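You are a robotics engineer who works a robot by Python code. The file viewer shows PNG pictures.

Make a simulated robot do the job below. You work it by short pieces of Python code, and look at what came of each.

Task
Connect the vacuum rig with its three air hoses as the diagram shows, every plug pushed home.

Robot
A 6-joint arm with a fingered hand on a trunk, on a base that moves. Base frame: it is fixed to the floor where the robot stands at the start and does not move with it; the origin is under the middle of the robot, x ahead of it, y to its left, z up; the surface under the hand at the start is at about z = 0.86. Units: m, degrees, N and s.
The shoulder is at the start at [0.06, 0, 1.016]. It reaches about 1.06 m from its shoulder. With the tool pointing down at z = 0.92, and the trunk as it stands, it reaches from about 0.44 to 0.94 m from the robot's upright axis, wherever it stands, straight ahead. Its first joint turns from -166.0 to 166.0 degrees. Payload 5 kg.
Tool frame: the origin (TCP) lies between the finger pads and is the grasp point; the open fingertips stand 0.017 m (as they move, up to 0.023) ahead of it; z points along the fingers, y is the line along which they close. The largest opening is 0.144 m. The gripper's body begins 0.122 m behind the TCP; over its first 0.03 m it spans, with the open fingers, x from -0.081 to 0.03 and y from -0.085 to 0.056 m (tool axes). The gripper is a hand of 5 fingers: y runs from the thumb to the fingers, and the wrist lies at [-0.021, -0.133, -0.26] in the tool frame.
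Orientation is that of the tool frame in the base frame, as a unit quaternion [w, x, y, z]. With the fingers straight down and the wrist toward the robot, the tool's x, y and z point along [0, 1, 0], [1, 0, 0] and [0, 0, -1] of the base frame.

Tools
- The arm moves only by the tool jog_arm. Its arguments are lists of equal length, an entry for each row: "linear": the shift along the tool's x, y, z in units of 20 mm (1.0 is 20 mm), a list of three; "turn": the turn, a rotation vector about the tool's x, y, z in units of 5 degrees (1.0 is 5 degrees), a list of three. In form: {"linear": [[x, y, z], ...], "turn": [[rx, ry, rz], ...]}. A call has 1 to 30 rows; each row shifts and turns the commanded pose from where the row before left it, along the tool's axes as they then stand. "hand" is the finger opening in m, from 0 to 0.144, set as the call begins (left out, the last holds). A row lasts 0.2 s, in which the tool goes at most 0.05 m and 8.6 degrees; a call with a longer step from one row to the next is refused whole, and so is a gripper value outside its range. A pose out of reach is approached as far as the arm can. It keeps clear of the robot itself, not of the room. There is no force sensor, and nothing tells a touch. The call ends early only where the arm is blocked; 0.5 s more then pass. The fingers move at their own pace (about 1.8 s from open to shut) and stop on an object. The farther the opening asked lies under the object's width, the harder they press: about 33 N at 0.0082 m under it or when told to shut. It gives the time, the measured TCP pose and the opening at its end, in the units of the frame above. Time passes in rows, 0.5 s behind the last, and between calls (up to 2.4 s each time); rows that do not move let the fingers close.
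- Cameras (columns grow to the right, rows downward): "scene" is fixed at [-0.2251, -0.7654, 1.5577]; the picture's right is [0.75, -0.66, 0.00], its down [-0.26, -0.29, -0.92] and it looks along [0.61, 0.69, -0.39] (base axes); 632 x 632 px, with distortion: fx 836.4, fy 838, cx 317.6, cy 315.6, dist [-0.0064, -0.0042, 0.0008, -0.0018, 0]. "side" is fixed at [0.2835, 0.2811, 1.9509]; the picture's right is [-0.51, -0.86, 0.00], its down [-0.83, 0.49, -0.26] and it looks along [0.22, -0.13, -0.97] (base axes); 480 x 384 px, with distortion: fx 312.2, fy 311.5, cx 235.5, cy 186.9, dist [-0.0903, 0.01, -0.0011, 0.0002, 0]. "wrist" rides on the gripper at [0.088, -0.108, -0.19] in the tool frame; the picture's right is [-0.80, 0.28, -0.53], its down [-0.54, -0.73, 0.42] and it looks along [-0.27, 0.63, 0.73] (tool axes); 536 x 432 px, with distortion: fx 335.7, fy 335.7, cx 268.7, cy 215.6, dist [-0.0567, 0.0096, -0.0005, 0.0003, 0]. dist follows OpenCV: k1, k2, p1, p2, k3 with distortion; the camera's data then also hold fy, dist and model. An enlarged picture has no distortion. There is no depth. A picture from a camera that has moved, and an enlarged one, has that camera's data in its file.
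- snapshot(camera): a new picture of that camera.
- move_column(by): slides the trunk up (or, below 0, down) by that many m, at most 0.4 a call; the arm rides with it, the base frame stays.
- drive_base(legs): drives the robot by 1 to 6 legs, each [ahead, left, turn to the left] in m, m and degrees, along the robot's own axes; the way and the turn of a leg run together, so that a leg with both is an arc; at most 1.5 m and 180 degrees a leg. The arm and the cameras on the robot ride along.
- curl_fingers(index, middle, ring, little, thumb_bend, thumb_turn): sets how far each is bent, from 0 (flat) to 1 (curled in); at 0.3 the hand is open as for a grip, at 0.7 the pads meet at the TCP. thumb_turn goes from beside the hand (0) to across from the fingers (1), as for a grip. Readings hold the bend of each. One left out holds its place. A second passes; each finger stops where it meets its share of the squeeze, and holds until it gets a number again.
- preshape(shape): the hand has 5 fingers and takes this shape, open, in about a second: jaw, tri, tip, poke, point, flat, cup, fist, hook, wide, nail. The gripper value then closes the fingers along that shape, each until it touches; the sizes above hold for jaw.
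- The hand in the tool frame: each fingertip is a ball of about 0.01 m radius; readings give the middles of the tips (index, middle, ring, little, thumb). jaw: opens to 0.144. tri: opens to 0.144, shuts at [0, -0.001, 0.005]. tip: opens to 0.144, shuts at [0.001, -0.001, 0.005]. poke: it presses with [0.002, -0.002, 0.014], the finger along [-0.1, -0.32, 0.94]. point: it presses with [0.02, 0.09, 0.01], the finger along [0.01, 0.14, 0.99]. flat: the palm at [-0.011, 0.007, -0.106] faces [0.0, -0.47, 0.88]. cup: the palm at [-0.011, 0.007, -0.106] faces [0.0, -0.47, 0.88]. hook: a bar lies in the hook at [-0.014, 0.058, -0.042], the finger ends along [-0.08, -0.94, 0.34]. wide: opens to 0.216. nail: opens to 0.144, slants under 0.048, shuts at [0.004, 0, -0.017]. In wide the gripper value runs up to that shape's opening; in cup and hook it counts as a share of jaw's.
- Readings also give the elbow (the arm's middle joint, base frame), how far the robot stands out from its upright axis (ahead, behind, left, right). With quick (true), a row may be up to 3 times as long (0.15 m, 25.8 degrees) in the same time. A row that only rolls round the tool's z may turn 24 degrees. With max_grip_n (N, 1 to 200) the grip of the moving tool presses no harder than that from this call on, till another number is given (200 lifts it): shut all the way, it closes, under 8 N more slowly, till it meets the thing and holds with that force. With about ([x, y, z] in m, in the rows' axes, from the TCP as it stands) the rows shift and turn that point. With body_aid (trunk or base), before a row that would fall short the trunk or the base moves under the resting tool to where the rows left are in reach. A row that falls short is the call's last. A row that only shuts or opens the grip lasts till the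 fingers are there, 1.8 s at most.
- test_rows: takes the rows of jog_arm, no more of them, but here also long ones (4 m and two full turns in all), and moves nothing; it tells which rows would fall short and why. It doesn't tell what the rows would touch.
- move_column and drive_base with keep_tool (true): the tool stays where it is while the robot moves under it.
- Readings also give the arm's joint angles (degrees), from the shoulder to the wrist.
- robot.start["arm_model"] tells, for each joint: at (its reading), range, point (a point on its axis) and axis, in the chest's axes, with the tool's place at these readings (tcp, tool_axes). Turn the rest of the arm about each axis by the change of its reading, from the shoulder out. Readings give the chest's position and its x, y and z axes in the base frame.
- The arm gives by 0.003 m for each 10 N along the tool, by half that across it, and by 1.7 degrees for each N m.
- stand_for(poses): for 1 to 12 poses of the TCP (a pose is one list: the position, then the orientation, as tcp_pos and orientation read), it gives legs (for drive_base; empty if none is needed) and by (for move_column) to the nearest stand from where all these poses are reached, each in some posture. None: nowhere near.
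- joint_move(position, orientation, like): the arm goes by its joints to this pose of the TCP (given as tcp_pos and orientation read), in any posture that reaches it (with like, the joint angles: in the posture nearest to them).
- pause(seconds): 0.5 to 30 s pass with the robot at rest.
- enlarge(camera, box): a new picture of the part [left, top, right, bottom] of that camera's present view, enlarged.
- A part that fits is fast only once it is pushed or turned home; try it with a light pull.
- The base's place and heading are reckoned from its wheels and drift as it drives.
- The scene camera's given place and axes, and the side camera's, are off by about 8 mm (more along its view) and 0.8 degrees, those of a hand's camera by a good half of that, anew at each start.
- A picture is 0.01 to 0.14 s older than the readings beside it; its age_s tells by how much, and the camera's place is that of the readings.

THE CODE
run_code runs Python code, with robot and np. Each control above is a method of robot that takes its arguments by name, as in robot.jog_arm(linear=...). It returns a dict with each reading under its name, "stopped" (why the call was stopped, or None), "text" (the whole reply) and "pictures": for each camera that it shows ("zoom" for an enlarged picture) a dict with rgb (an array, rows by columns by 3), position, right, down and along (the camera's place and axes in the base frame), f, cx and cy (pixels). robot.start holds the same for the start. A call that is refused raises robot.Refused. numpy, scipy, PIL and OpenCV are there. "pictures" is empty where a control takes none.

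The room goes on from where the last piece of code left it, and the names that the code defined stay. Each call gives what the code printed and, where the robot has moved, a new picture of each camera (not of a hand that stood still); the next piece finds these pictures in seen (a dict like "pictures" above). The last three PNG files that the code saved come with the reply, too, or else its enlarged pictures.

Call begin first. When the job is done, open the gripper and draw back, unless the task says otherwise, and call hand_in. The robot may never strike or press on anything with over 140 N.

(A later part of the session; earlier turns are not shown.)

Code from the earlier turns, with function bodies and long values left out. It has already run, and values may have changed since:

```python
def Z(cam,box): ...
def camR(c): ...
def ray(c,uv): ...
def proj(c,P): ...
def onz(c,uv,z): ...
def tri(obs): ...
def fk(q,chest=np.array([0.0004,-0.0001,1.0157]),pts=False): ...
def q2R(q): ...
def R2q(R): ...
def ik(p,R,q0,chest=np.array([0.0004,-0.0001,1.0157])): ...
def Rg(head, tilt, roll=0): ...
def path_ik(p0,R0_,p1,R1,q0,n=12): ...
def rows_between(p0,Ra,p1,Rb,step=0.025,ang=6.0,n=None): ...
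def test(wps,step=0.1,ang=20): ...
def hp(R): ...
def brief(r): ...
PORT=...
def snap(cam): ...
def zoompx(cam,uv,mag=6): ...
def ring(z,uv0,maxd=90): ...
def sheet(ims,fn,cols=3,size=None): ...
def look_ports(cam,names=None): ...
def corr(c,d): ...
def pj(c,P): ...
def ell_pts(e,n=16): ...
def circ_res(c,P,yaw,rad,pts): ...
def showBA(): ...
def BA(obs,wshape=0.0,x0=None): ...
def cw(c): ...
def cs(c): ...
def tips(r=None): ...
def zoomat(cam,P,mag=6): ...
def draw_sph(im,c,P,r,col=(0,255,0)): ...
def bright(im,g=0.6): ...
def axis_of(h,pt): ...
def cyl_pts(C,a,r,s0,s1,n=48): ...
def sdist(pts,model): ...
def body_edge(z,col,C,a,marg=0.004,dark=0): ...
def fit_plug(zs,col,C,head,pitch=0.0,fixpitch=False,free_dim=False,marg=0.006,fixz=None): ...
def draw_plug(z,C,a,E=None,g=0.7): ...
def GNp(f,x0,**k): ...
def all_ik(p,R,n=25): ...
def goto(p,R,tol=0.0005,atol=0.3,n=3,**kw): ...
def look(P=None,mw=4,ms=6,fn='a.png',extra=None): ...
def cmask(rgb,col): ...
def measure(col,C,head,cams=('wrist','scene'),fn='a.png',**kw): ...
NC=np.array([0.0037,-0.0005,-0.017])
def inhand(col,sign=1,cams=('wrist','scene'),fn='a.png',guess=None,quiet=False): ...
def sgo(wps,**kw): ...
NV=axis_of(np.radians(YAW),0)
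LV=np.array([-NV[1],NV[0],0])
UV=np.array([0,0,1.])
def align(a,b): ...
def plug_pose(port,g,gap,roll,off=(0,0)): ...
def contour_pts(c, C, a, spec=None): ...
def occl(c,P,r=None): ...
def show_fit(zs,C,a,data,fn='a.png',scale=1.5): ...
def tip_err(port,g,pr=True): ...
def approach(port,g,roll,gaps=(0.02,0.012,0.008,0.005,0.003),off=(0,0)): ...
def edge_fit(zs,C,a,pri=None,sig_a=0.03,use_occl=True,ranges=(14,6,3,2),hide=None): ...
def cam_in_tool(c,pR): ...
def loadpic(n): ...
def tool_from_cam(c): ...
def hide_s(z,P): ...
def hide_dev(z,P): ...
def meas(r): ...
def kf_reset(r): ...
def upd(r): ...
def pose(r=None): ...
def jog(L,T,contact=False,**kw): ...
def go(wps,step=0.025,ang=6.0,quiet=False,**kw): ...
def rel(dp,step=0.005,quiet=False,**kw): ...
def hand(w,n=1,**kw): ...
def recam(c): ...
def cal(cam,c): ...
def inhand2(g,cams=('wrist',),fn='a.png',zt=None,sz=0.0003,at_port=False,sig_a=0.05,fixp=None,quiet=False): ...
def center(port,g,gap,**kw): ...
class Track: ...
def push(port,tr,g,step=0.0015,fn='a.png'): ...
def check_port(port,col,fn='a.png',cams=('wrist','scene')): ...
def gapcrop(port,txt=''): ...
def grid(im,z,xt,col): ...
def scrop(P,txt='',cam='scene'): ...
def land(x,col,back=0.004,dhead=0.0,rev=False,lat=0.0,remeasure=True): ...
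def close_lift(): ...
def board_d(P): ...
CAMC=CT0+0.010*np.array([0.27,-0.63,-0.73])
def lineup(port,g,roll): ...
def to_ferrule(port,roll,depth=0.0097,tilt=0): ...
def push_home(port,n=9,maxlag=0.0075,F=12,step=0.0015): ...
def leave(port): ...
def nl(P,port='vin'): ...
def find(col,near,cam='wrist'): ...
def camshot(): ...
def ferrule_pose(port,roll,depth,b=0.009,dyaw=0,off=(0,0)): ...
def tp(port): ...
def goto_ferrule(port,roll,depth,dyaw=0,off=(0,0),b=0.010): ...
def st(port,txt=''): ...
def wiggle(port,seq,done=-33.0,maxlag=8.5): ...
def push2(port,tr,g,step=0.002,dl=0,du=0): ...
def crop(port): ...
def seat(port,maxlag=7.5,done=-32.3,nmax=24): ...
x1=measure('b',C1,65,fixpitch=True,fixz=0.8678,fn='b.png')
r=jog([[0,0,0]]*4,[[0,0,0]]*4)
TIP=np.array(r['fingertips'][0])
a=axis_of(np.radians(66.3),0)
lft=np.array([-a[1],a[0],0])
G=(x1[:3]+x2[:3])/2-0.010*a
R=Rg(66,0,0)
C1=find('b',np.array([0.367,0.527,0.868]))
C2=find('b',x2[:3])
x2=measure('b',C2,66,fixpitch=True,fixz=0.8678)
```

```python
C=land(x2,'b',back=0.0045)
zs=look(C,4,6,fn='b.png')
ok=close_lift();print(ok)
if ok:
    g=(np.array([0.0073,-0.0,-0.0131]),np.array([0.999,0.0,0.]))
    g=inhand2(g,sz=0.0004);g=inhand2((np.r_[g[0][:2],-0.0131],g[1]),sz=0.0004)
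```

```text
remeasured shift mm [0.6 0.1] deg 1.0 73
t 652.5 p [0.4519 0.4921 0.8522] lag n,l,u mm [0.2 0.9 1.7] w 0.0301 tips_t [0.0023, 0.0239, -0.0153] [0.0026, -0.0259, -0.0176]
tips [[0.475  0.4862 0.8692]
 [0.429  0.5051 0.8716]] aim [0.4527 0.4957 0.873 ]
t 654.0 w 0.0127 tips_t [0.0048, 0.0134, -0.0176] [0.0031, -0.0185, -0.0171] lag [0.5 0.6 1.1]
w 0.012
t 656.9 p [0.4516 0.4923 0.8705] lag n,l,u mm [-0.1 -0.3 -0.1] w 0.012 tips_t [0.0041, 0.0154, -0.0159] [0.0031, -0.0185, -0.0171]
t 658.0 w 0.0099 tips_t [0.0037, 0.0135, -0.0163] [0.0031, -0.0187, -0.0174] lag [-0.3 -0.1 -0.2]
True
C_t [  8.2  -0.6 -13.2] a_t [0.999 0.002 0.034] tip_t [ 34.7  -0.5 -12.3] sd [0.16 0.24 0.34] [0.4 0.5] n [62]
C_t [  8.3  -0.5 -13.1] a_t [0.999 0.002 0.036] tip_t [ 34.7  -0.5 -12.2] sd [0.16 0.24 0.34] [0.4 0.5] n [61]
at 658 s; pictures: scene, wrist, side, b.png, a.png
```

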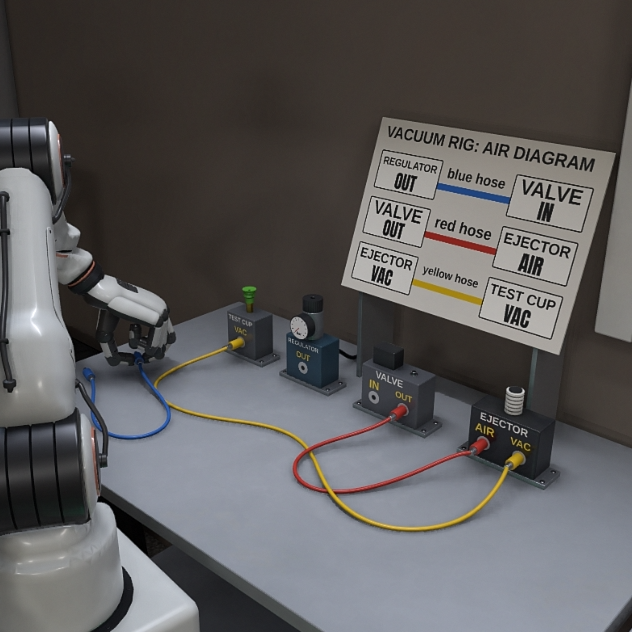

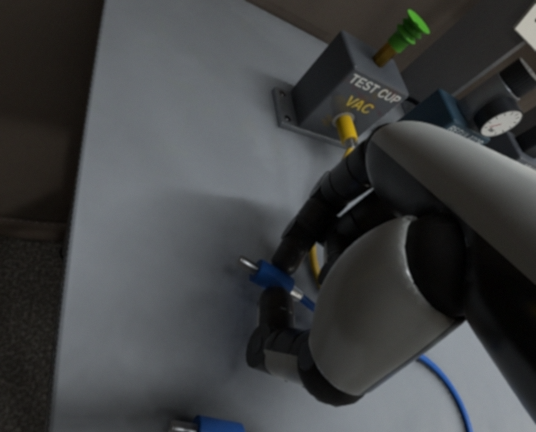

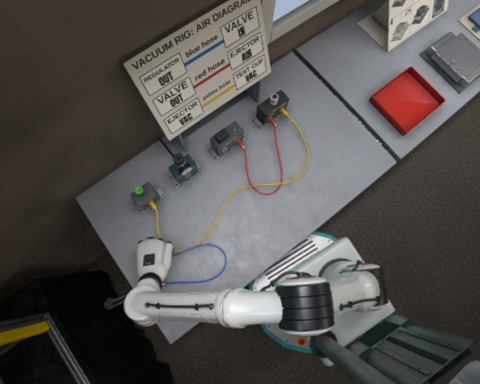

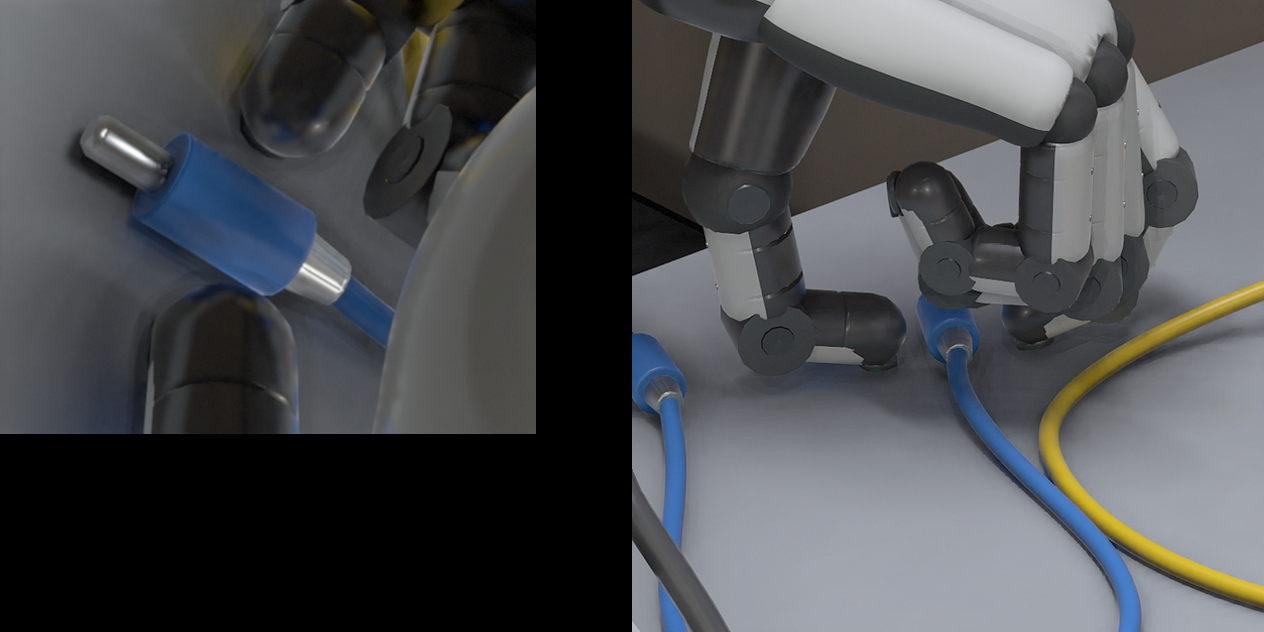

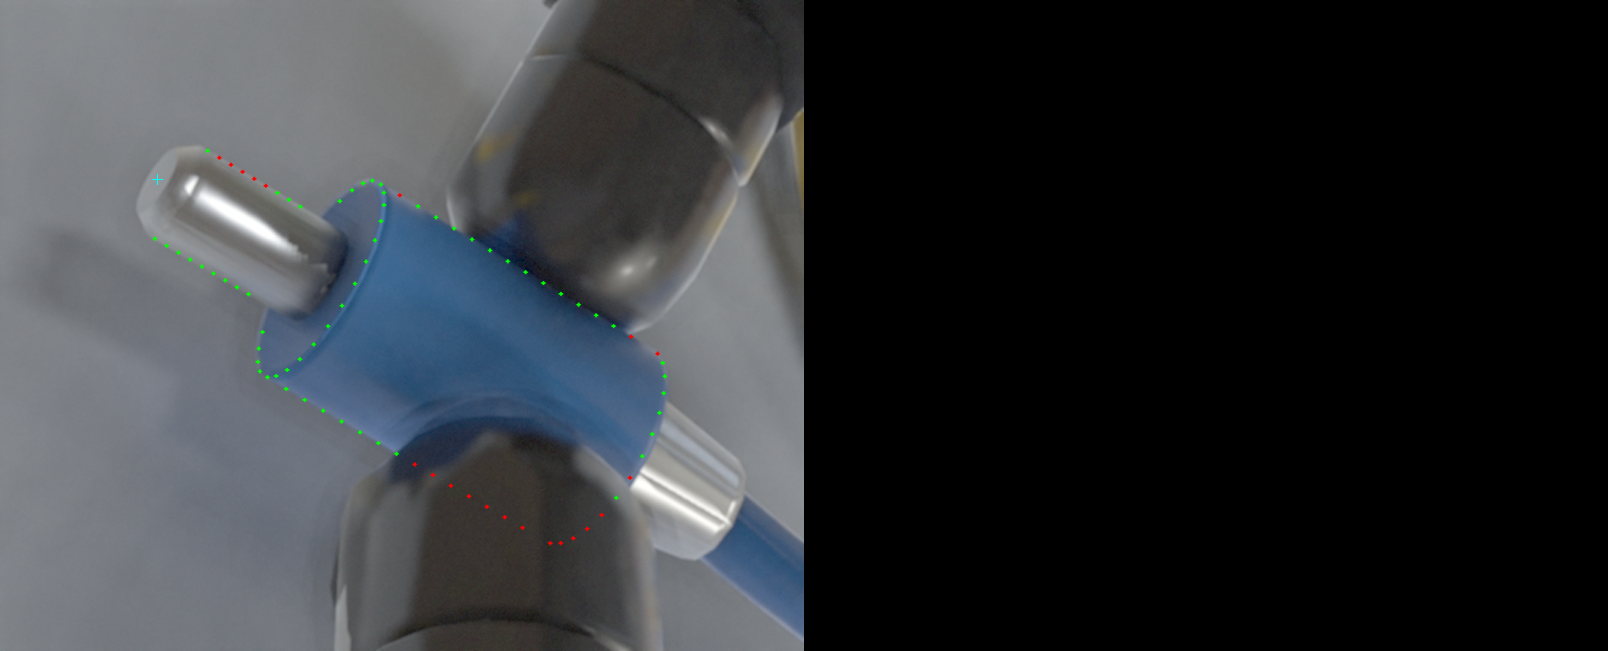

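```python
rel([0,0,0.05],step=0.007,quiet=True);z0=pose()[0][2]
sgo([(np.array([0.50,0.425,z0]),Rg(50,0,0)),(np.array([0.535,0.335,z0]),Rg(30,0,0)),(np.array([0.55,0.245,z0]),Rg(15,0,0))],step=0.009,ang=3)
```

```text
t 667.3 p [0.5503 0.2454 0.9209] h/t/r [14.96  0.02  0.08] w 0.0092 J [-40, 27, 0, 94, -62, 94, 99] chestz 1.0635 
   lag mm [ 0.7  1.4 -0.3]
at 667 s; pictures: scene, wrist, side
```

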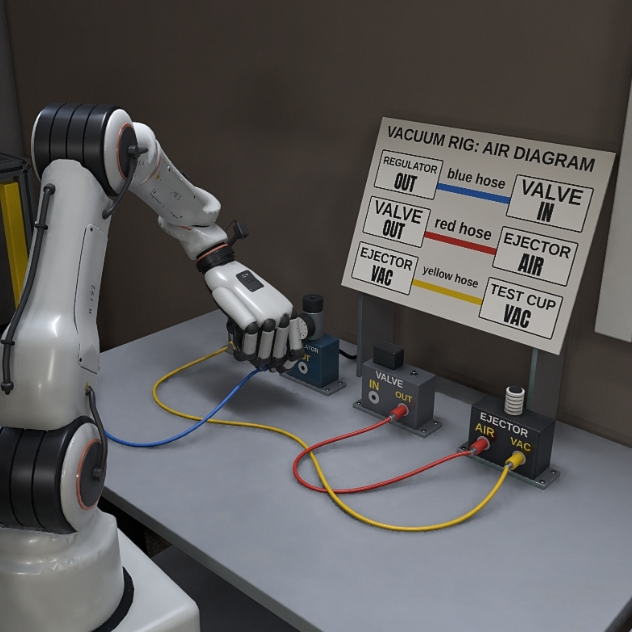

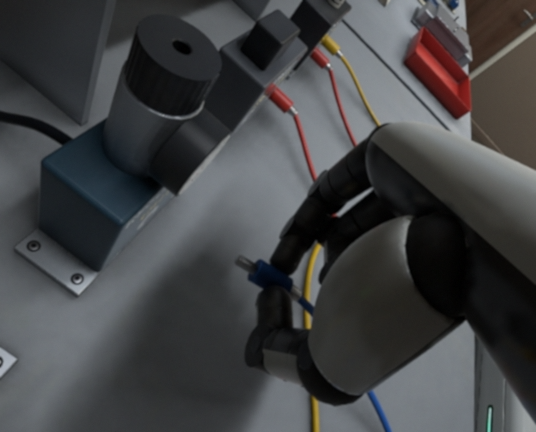

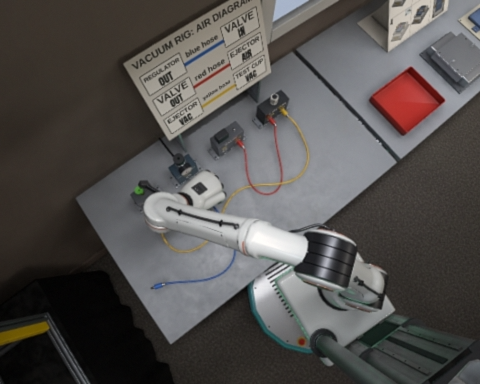

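```python
ROLL=-8
p1,R1=plug_pose('vin',g,0.045,ROLL)
sgo([(np.array([0.565,0.16,0.915]),Rg(8,0,-3)),(p1+[0,0,0.01],R1)],step=0.008,ang=3,quiet=True)
go((p1,R1),step=0.005)
g=inhand2(g,at_port=True,zt=-0.0131)
for roll in (-10,-5,0):
    p,R=plug_pose('vin',g,-0.011,roll);print(roll,board_d(p+R@CAMC),p+R@CAMC)
```

```text
t 673.1 p [0.5854 0.0875 0.8823] h/t/r [ 6.92  2.01 -7.99] w 0.0091 J [-28, 28, 0, 103, -70, 87, 109] chestz 1.0635 
   lag mm [-0.1  0.5 -1.5]
C_t [  9.1  -1.2 -13.2] a_t [1.    0.003 0.006] tip_t [ 35.6  -1.1 -13.1] sd [0.12 0.23 0.25] [0.4 0.5] n [66]
-10 0.03218228395407901 [0.7099 0.2488 1.0577]
-5 0.036166956675202595 [0.7117 0.2343 1.0696]
0 0.039708419929746136 [0.7135 0.2188 1.0801]
at 673 s; pictures: scene, wrist, side, a.png
```

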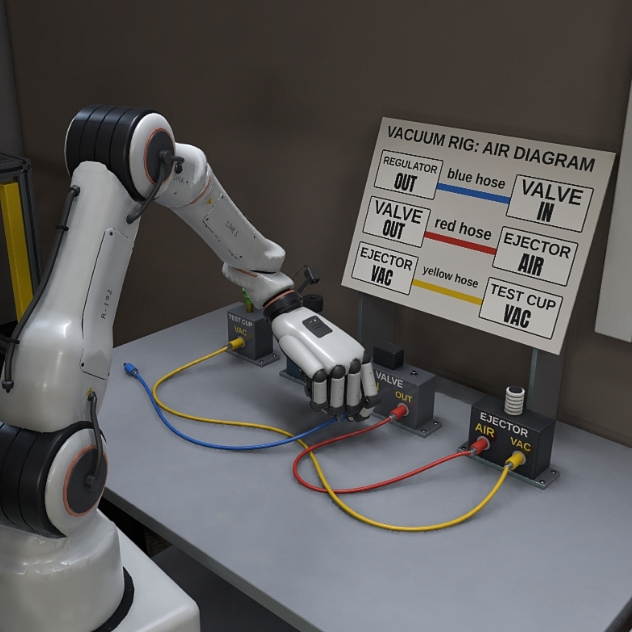

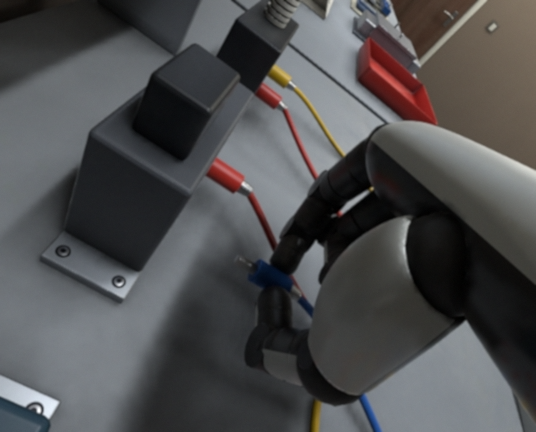

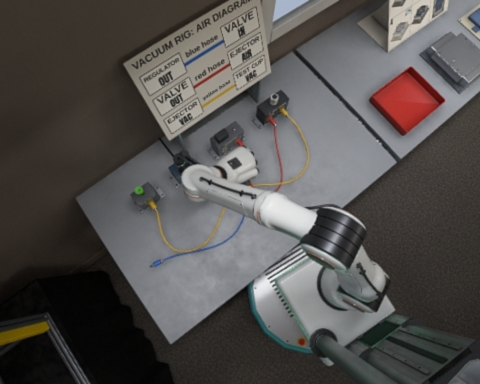

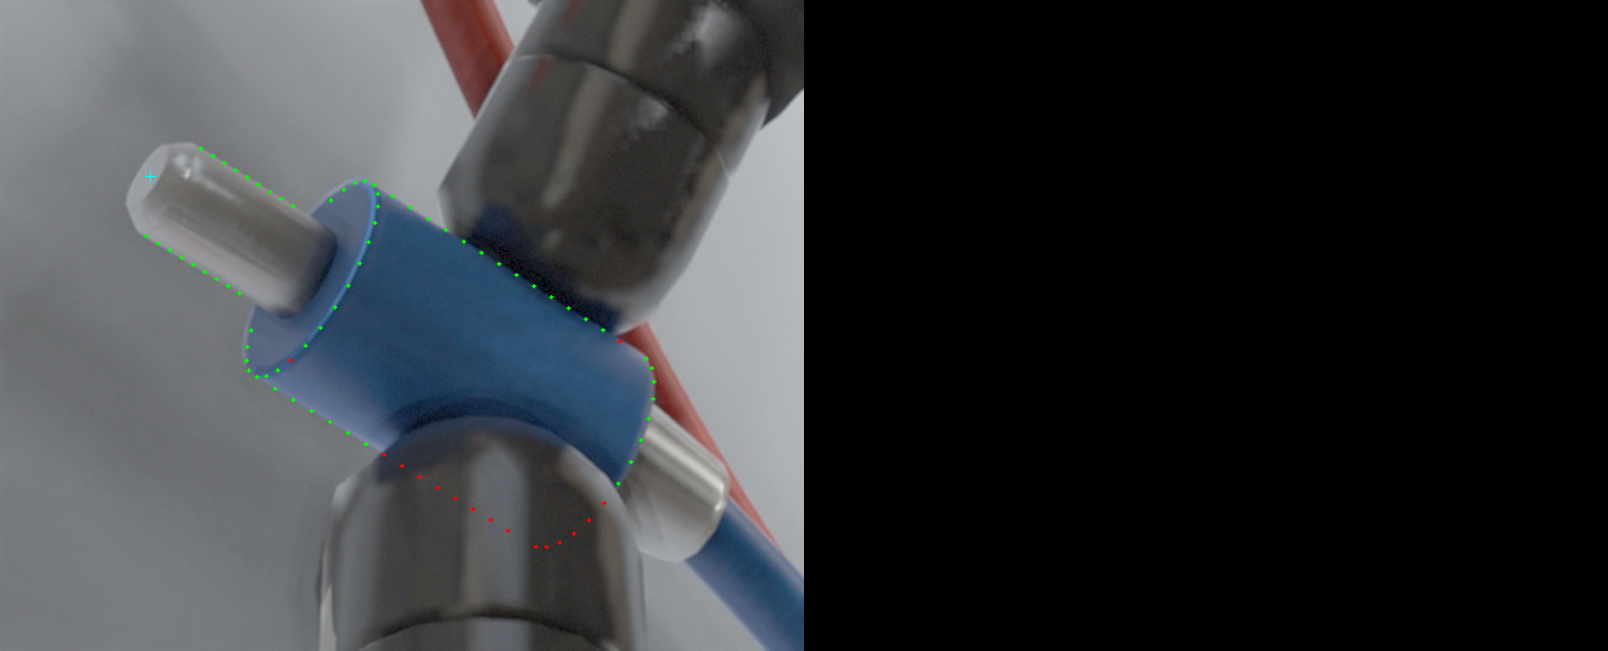

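```python
w=cal('wrist',seen['wrist'])
for z in (0.965,0.97,0.975,0.98,0.985):
    print(z,[nl(onz(w,uv,z),'vin').tolist() for uv in [(193,44),(240,74),(203,107),(152,74)]])
for z in (0.935,0.94,0.945):
    print('block',z,[nl(onz(w,uv,z),'vin').tolist() for uv in [(190,193),(90,134),(253,93),(181,158),(133,127)]])
zs=[zoomat('side',PORT['vin']+[0.02,-0.01,0.07],6),zoomat('scene',PORT['vin']+[0.02,-0.01,0.05],6)]
sheet([bright(z['rgb'],0.6) for z in zs],'a.png',2)
```

```text
0.965 [[46.0, -60.0, 69.0], [15.0, -65.0, 69.0], [19.0, -12.0, 69.0], [46.0, -10.0, 69.0]]
0.97 [[44.0, -50.0, 74.0], [15.0, -55.0, 74.0], [18.0, -4.0, 74.0], [44.0, -3.0, 74.0]]
0.975 [[41.0, -40.0, 79.0], [14.0, -44.0, 79.0], [17.0, 4.0, 79.0], [41.0, 5.0, 79.0]]
0.98 [[39.0, -29.0, 84.0], [13.0, -33.0, 84.0], [16.0, 11.0, 84.0], [39.0, 13.0, 84.0]]
0.985 [[37.0, -19.0, 89.0], [13.0, -22.0, 89.0], [15.0, 19.0, 89.0], [37.0, 21.0, 89.0]]
block 0.935 [[2.0, 12.0, 39.0], [54.0, 14.0, 39.0], [3.0, -116.0, 39.0], [15.0, -6.0, 39.0], [44.0, -6.0, 39.0]]
block 0.94 [[2.0, 17.0, 44.0], [52.0, 19.0, 44.0], [3.0, -106.0, 44.0], [15.0, -0.0, 44.0], [42.0, -0.0, 44.0]]
block 0.945 [[2.0, 22.0, 49.0], [50.0, 24.0, 49.0], [3.0, -96.0, 49.0], [14.0, 5.0, 49.0], [40.0, 5.0, 49.0]]
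at 673 s; pictures: a.png
```

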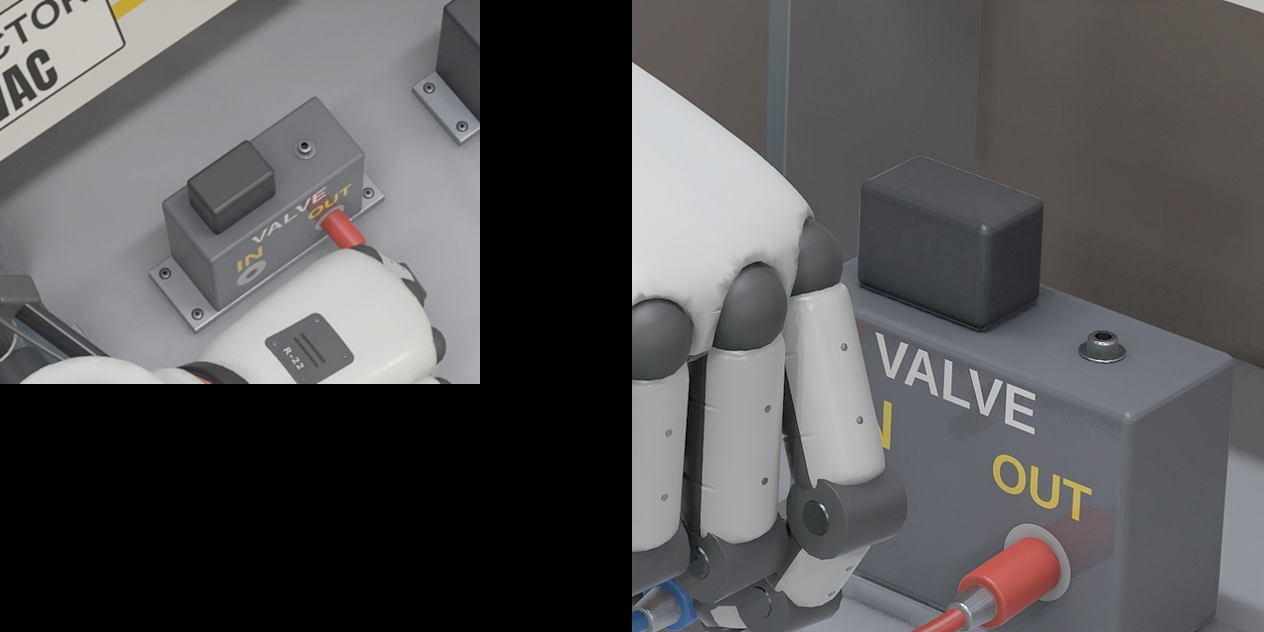

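```python
for k in ('vin','reg'): PORT[k]=PORT[k]-0.0002*LV-0.0003*UV
def lineup2(port,g,roll,gaps=(0.036,0.031,0.026,0.021)):
    gs=[]
    for gap in gaps:
        approach(port,g,roll,(gap,));g=inhand2(g,zt=-0.0132,sz=0.0002,at_port=True,fn='b.png');gs.append(g)
    ct=np.mean([q[0] for q in gs[1:]],0);at=np.mean([q[1] for q in gs[1:]],0);g=(ct,at/np.linalg.norm(at))
    approach(port,g,roll,(0.015,0.011,0.007))
    for gap in (0.004,0.002): center(port,g,gap)
    tip_err(port,g);g2=inhand2(g,zt=g[0][2],at_port=True,fixp=g[1][2],sz=0.0002)
    return g
g=lineup2('vin',g,ROLL);print(g)
```

```text
tip n,l,u mm [-36.4  -0.1  -0.1] axis err deg l,u [-0.   0.1] w 0.0091
C_t [  9.1  -1.2 -13.2] a_t [1.    0.003 0.002] tip_t [ 35.6  -1.1 -13.2] sd [0.11 0.17 0.17] [0.4 0.5] n [65]
  tip n,l,u mm [-31.1   0.   -0.1] axis err deg l,u [-0.  0.] w 0.0091
C_t [  9.2  -1.2 -13.2] a_t [ 1.     0.003 -0.001] tip_t [ 35.7  -1.2 -13.3] sd [0.11 0.17 0.17] [0.4 0.5] n [63]
  tip n,l,u mm [-25.8  -0.2   0.1] axis err deg l,u [0. 0.] w 0.0091
C_t [  9.2  -1.2 -13.2] a_t [ 1.    -0.001 -0.003] tip_t [ 35.7  -1.2 -13.3] sd [0.11 0.17 0.17] [0.4 0.5] n [60]
  tip n,l,u mm [-21.   -0.   -0.1] axis err deg l,u [0.1 0.1] w 0.0091
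C_t [  9.2  -1.2 -13.2] a_t [ 1.    -0.003 -0.001] tip_t [ 35.7  -1.3 -13.2] sd [0.11 0.17 0.17] [0.4 0.5] n [64]
  tip n,l,u mm [-14.8   0.1  -0.1] axis err deg l,u [0. 0.] w 0.0085
  tip n,l,u mm [-11.1   0.2   0. ] axis err deg l,u [0.1 0. ] w 0.0085
  tip n,l,u mm [-7.   0.1  0.1] axis err deg l,u [ 0.1 -0. ] w 0.0085
  tip n,l,u mm [-2.  -0.   0.1] axis err deg l,u [ 0.1 -0.2] w 0.0085
C_t [  9.7  -1.  -13.2] a_t [ 0.999  0.036 -0.002] tip_t [ 36.2  -0.  -13.3] sd [0.16 0.18 0.18] [0.7 0.2] n [22]
(array([ 0.0092, -0.0012, -0.0132]), array([ 1.    , -0.0003, -0.002 ]))
at 680 s; pictures: scene, wrist, side, b.png, a.png
```

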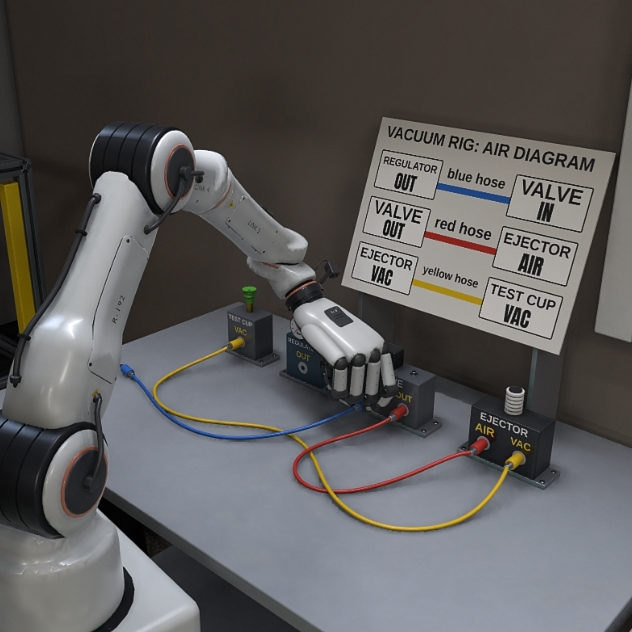

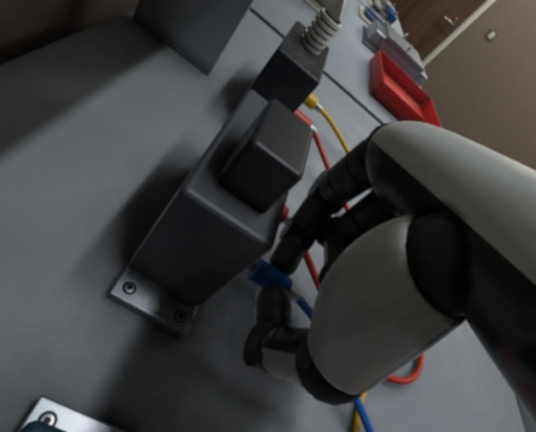

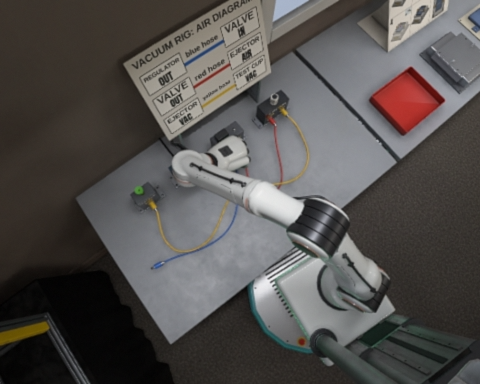

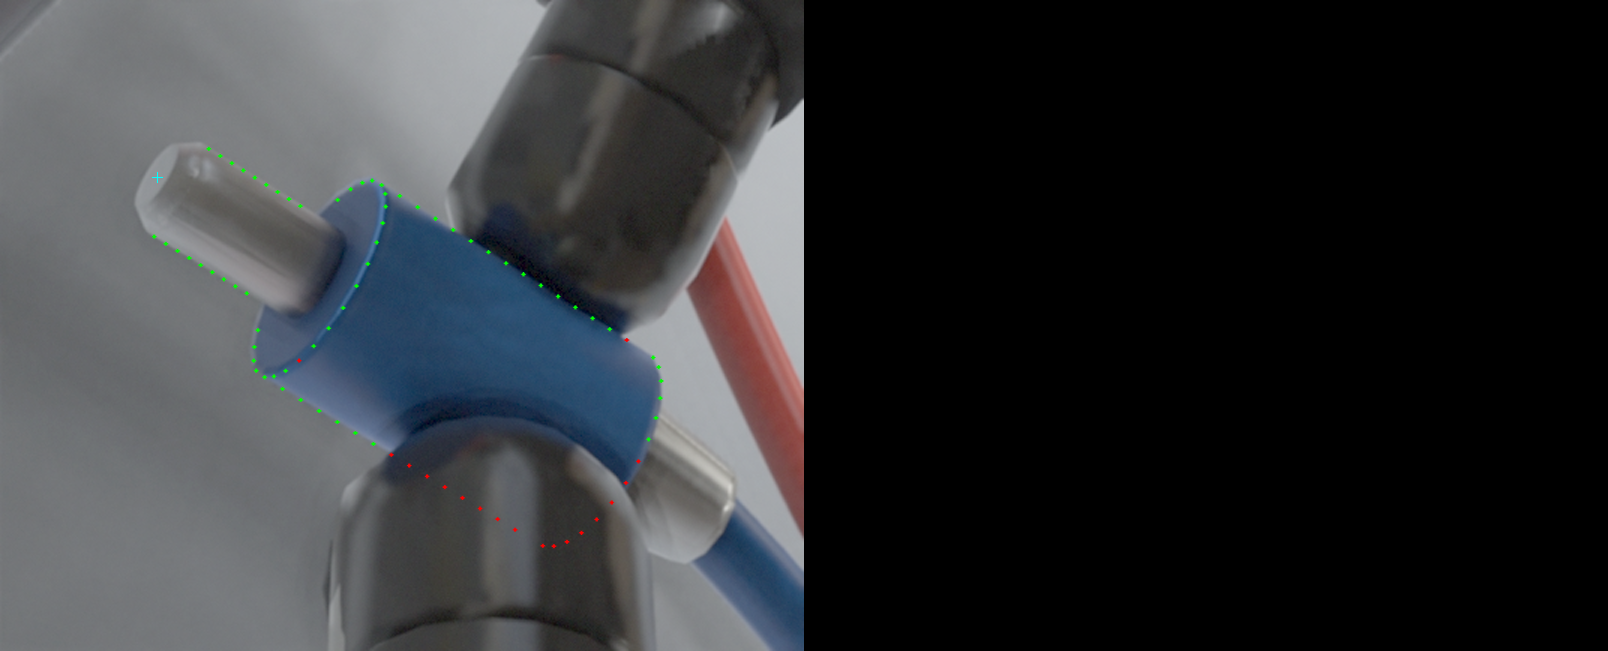

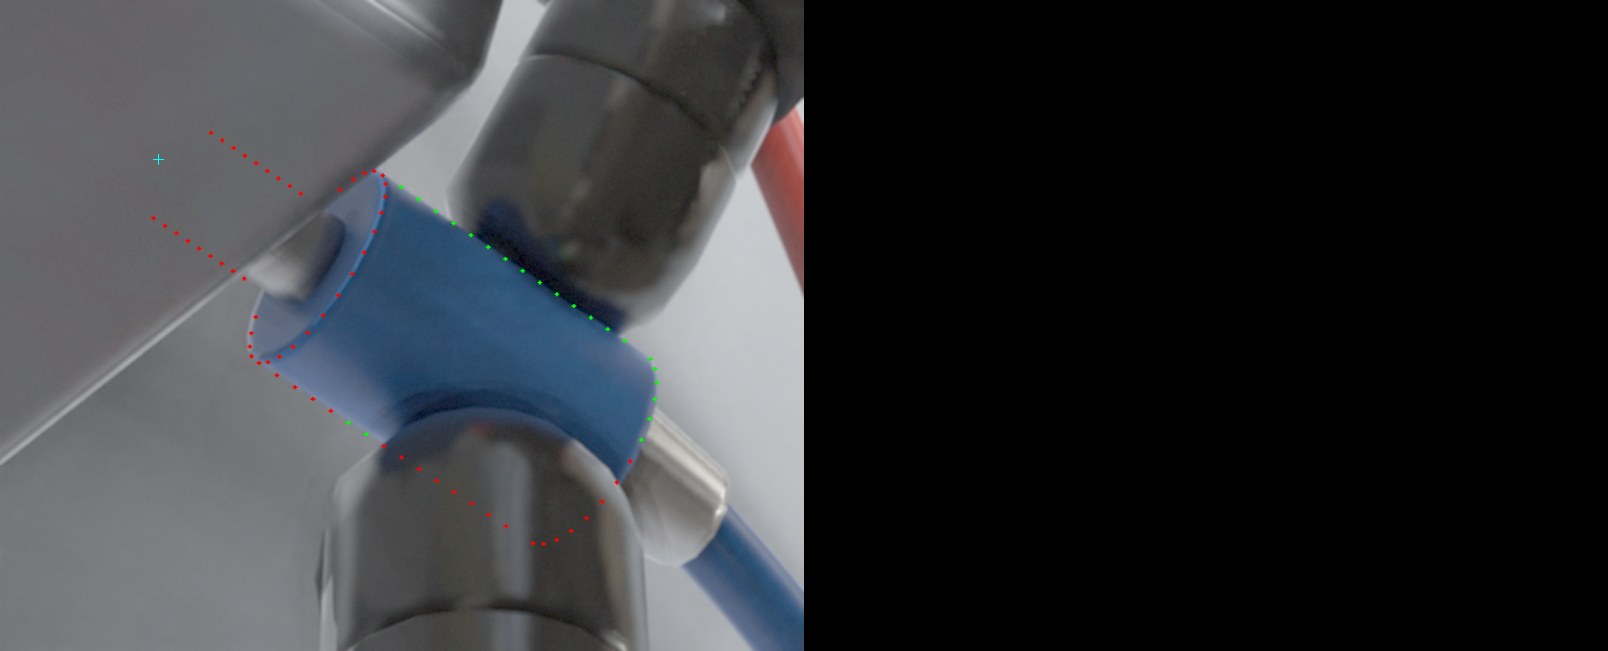

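```python
rel(-0.016*NV,step=0.004,quiet=True)
g=inhand2(g,zt=-0.0132,sz=0.0002,at_port=True,fn=None)
def lineup3(port,g,roll,gaps=(0.021,0.018)):
    gs=[]
    for gap in gaps:
        approach(port,g,roll,(gap,));g=inhand2(g,zt=-0.0132,sz=0.0002,at_port=True,fn='b.png');gs.append(g)
    ct=np.mean([q[0] for q in gs],0);at=np.mean([q[1] for q in gs],0);g=(ct,at/np.linalg.norm(at))
    approach(port,g,roll,(0.012,0.007))
    for gap in (0.004,0.002): center(port,g,gap)
    tip_err(port,g);g2=inhand2(g,zt=g[0][2],at_port=True,fixp=g[1][2],sz=0.0002)
    return g
g=lineup3('vin',g,ROLL);print(g)
```

```text
C_t [  9.3  -1.  -13.2] a_t [ 1.     0.017 -0.006] tip_t [ 35.8  -0.6 -13.3] sd [0.1  0.17 0.17] [0.4 0.5] n [61]
  tip n,l,u mm [-21.2  -0.1   0.1] axis err deg l,u [-0.  -0.1] w 0.0087
C_t [  9.3  -1.  -13.2] a_t [ 1.     0.016 -0.004] tip_t [ 35.8  -0.6 -13.3] sd [0.1  0.17 0.17] [0.4 0.5] n [63]
  tip n,l,u mm [-18.1   0.1   0.2] axis err deg l,u [-0.1  0.1] w 0.0087
C_t [  9.3  -1.  -13.2] a_t [ 1.     0.017 -0.003] tip_t [ 35.8  -0.6 -13.3] sd [0.1  0.17 0.17] [0.4 0.5] n [65]
  tip n,l,u mm [-11.9   0.2  -0.2] axis err deg l,u [-0.1  0. ] w 0.0087
  tip n,l,u mm [-7.1 -0.  -0.1] axis err deg l,u [ 0.1 -0.1] w 0.0087
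  tip n,l,u mm [-2.   0.  -0.1] axis err deg l,u [ 0.1 -0.2] w 0.0087
C_t [  9.3  -1.1 -13.2] a_t [ 1.     0.019 -0.004] tip_t [ 35.8  -0.6 -13.3] sd [0.14 0.18 0.18] [0.7 0.2] n [25]
(array([ 0.0093, -0.001 , -0.0132]), array([ 0.9999,  0.0166, -0.0039]))
at 685 s; pictures: scene, wrist, side, b.png, a.png
```

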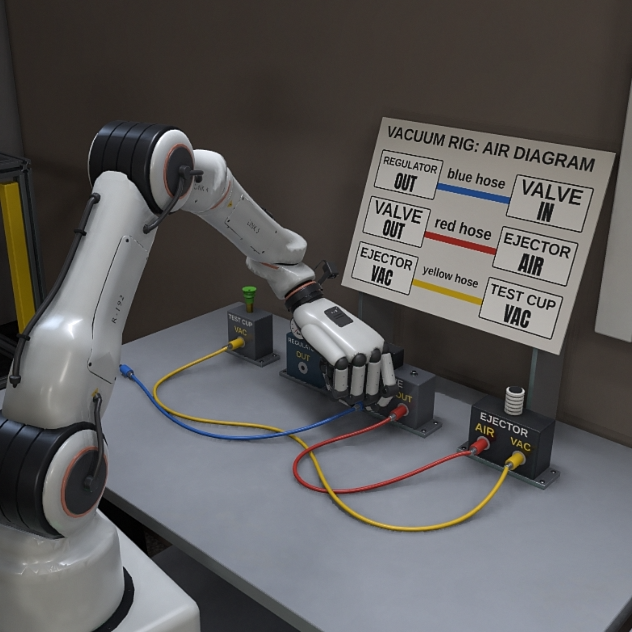

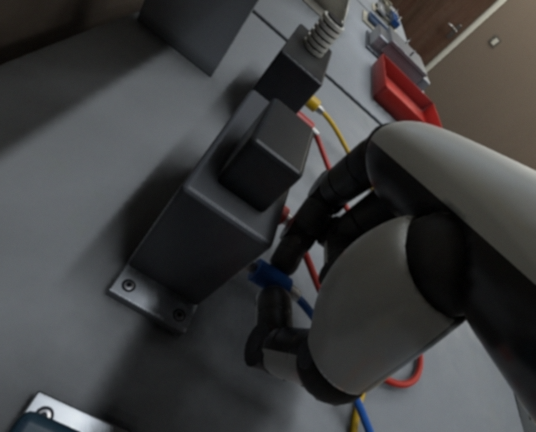

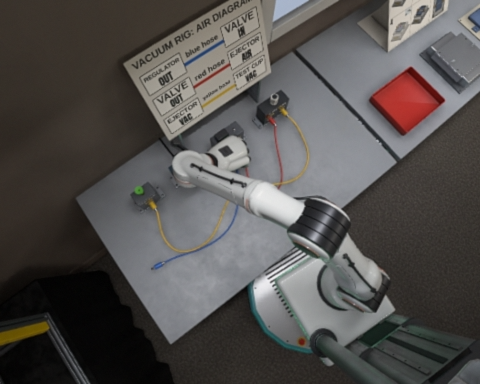

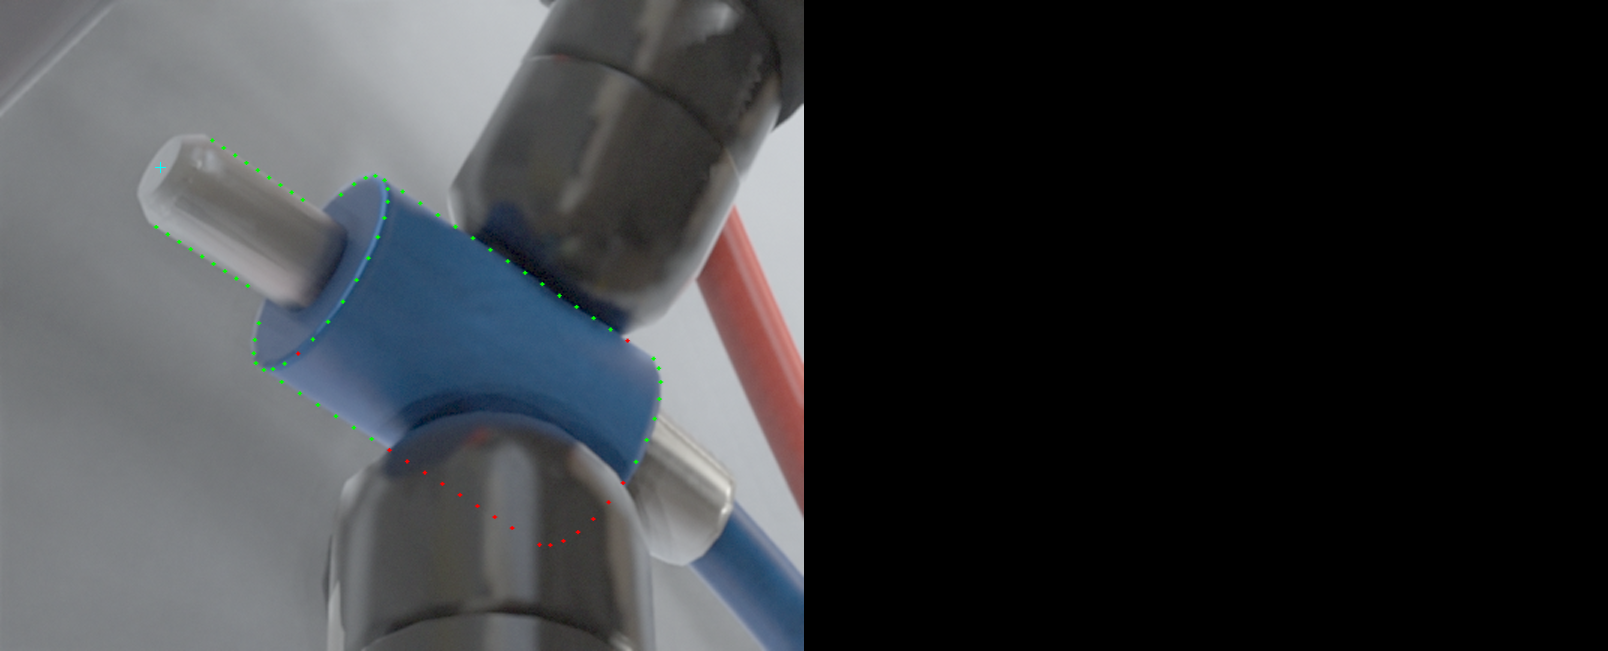

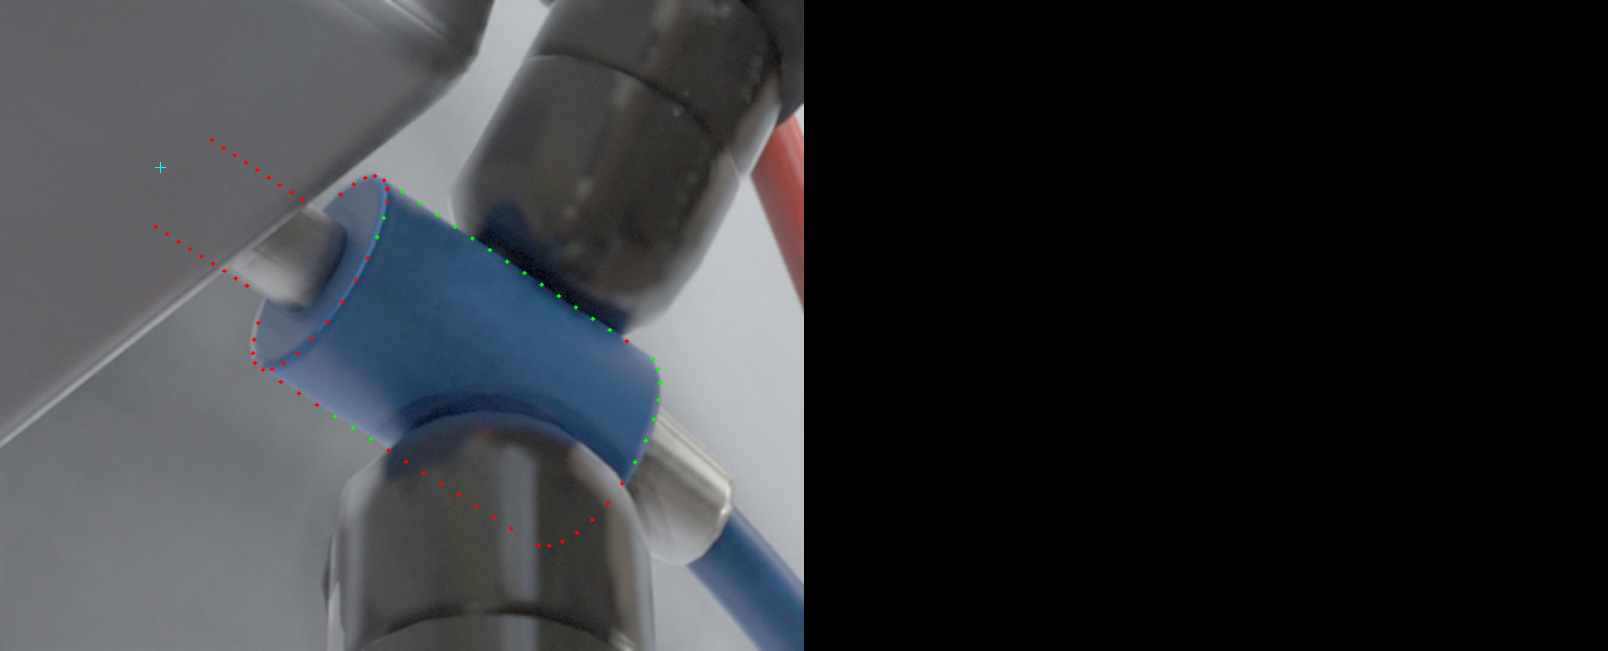

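```python
tr=Track((129,286),0.867)
ims=[crop('vin')]
for k in range(7):
    dep,lag=push2('vin',tr,g,0.002 if k<3 else 0.0015);ims.append(crop('vin'))
    if lag<-2.2 or dep>8.5: break
sheet(ims,'a.png',4)
```

```text
cmd [-0.   0.  -0.1] seen lag [-0.1  0.5] 0.99 read lag [-0.5 -0.1  0.5] DEPTH -0.1 w 0.0087
cmd [ 2.   0.  -0.1] seen lag [ 0.3 -0. ] 0.99 read lag [ 0.  -0.1  0.2] DEPTH 2.3 w 0.0087
cmd [ 4.   0.  -0.1] seen lag [0.2 0.6] 0.99 read lag [ 0.1 -0.2  0.2] DEPTH 4.1 w 0.0087
cmd [ 5.5  0.  -0.1] seen lag [-0.4  0.4] 0.98 read lag [-1.6 -0.  -0.1] DEPTH 5.1 w 0.0087
cmd [ 7.   0.  -0.1] seen lag [0.4 0.2] 0.95 read lag [-0.6 -0.3  0.2] DEPTH 7.4 w 0.0086
cmd [ 8.5  0.  -0.1] seen lag [-0.   0.1] 0.94 read lag [-0.6 -1.1 -0.2] DEPTH 8.5 w 0.0086
cmd [10.   0.  -0.1] seen lag [-0.2  0.5] 0.9 read lag [-0.7  0.3  0.2] DEPTH 9.8 w 0.0086
at 689 s; pictures: scene, wrist, side, a.png
```

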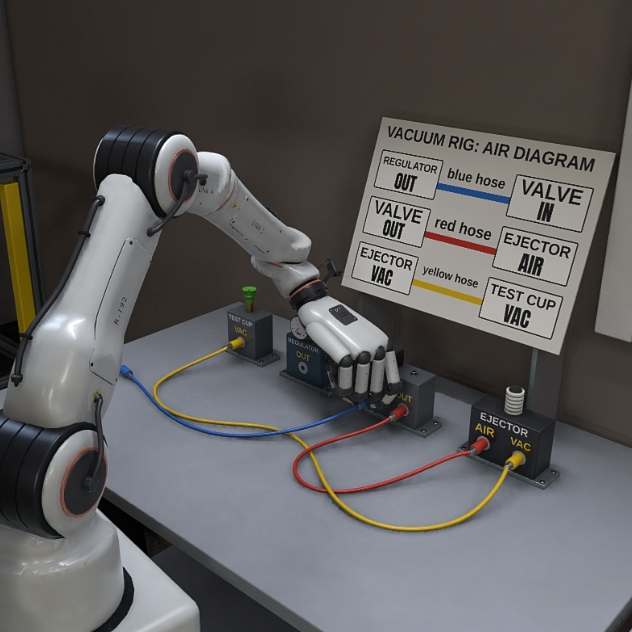

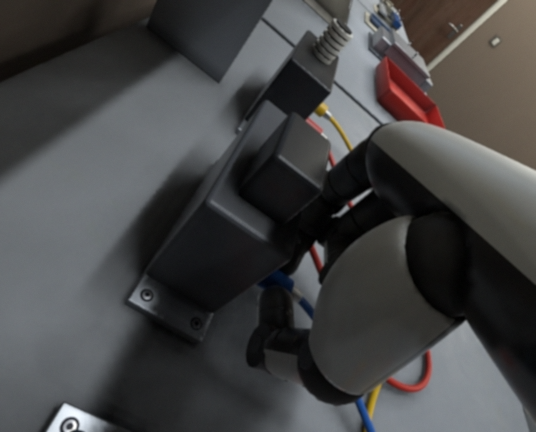

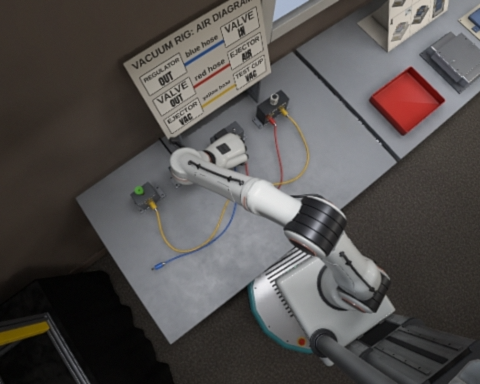

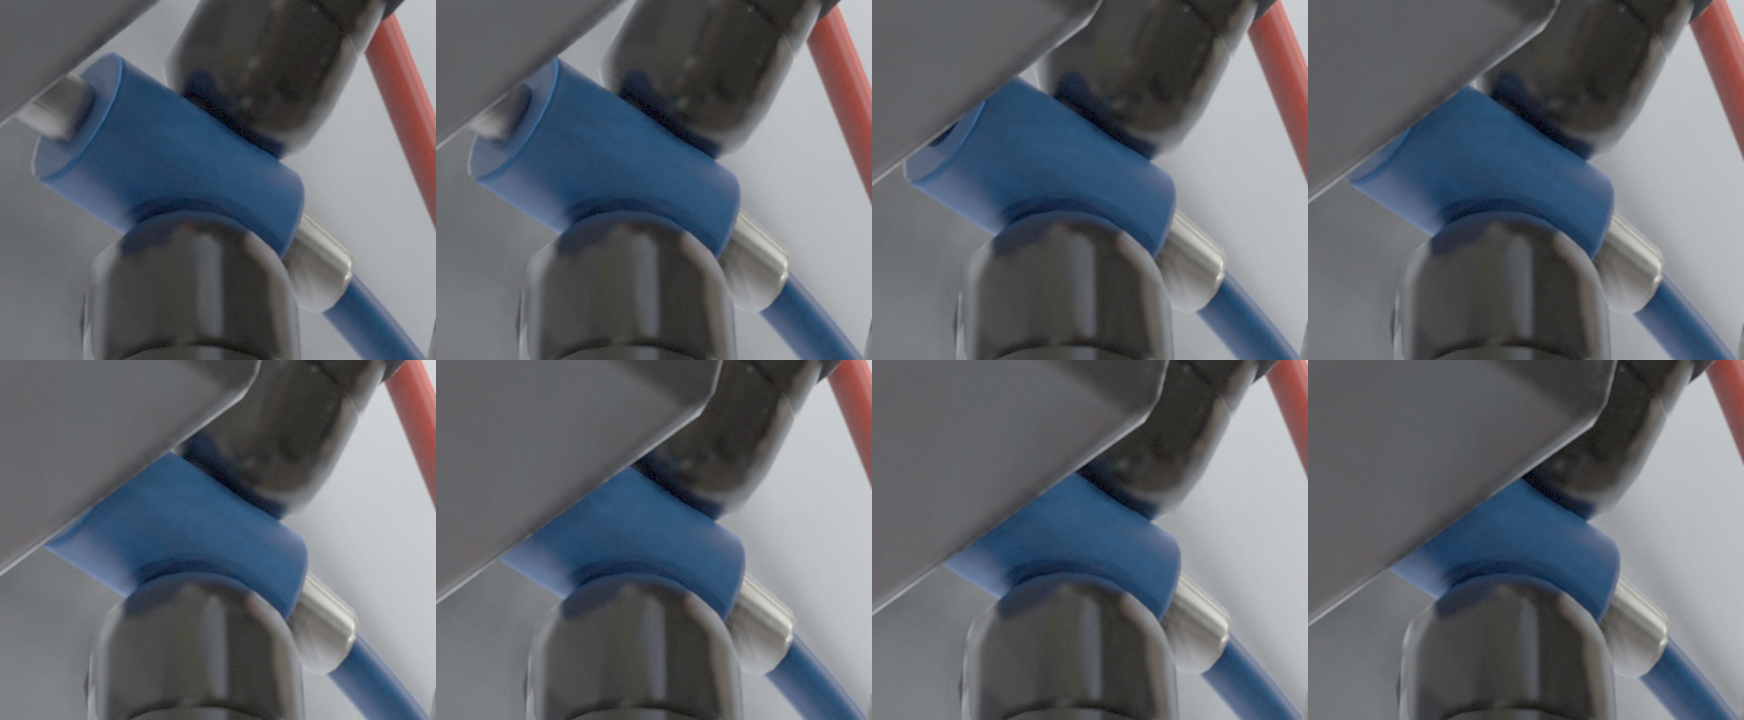

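```python
rel(0.0007*NV,contact=True,quiet=True);rel(-0.001*NV,contact=True,quiet=True)
hand(0.026,n=2,max_grip_n=5)
for b,dy in ((-0.002,0),(0.004,-2.5),(0.010,-5)):
    go(ferrule_pose('vin',-7,0.0093,b,dy,(-0.0006,0.0002)),step=0.004,ang=2,quiet=True)
print(tp('vin'))
zs=look(PORT['vin']-0.025*NV,5,6)
```

```text
t 691.9 w 0.0264 tips_t [0.0045, 0.0232, -0.0161] [0.0034, -0.0252, -0.0177] lag [ 0.6 -0.3 -0.7]
[[-42.0, -25.7, 1.7], [-38.2, 23.5, -1.9]]
at 694 s; pictures: scene, wrist, side, a.png
```

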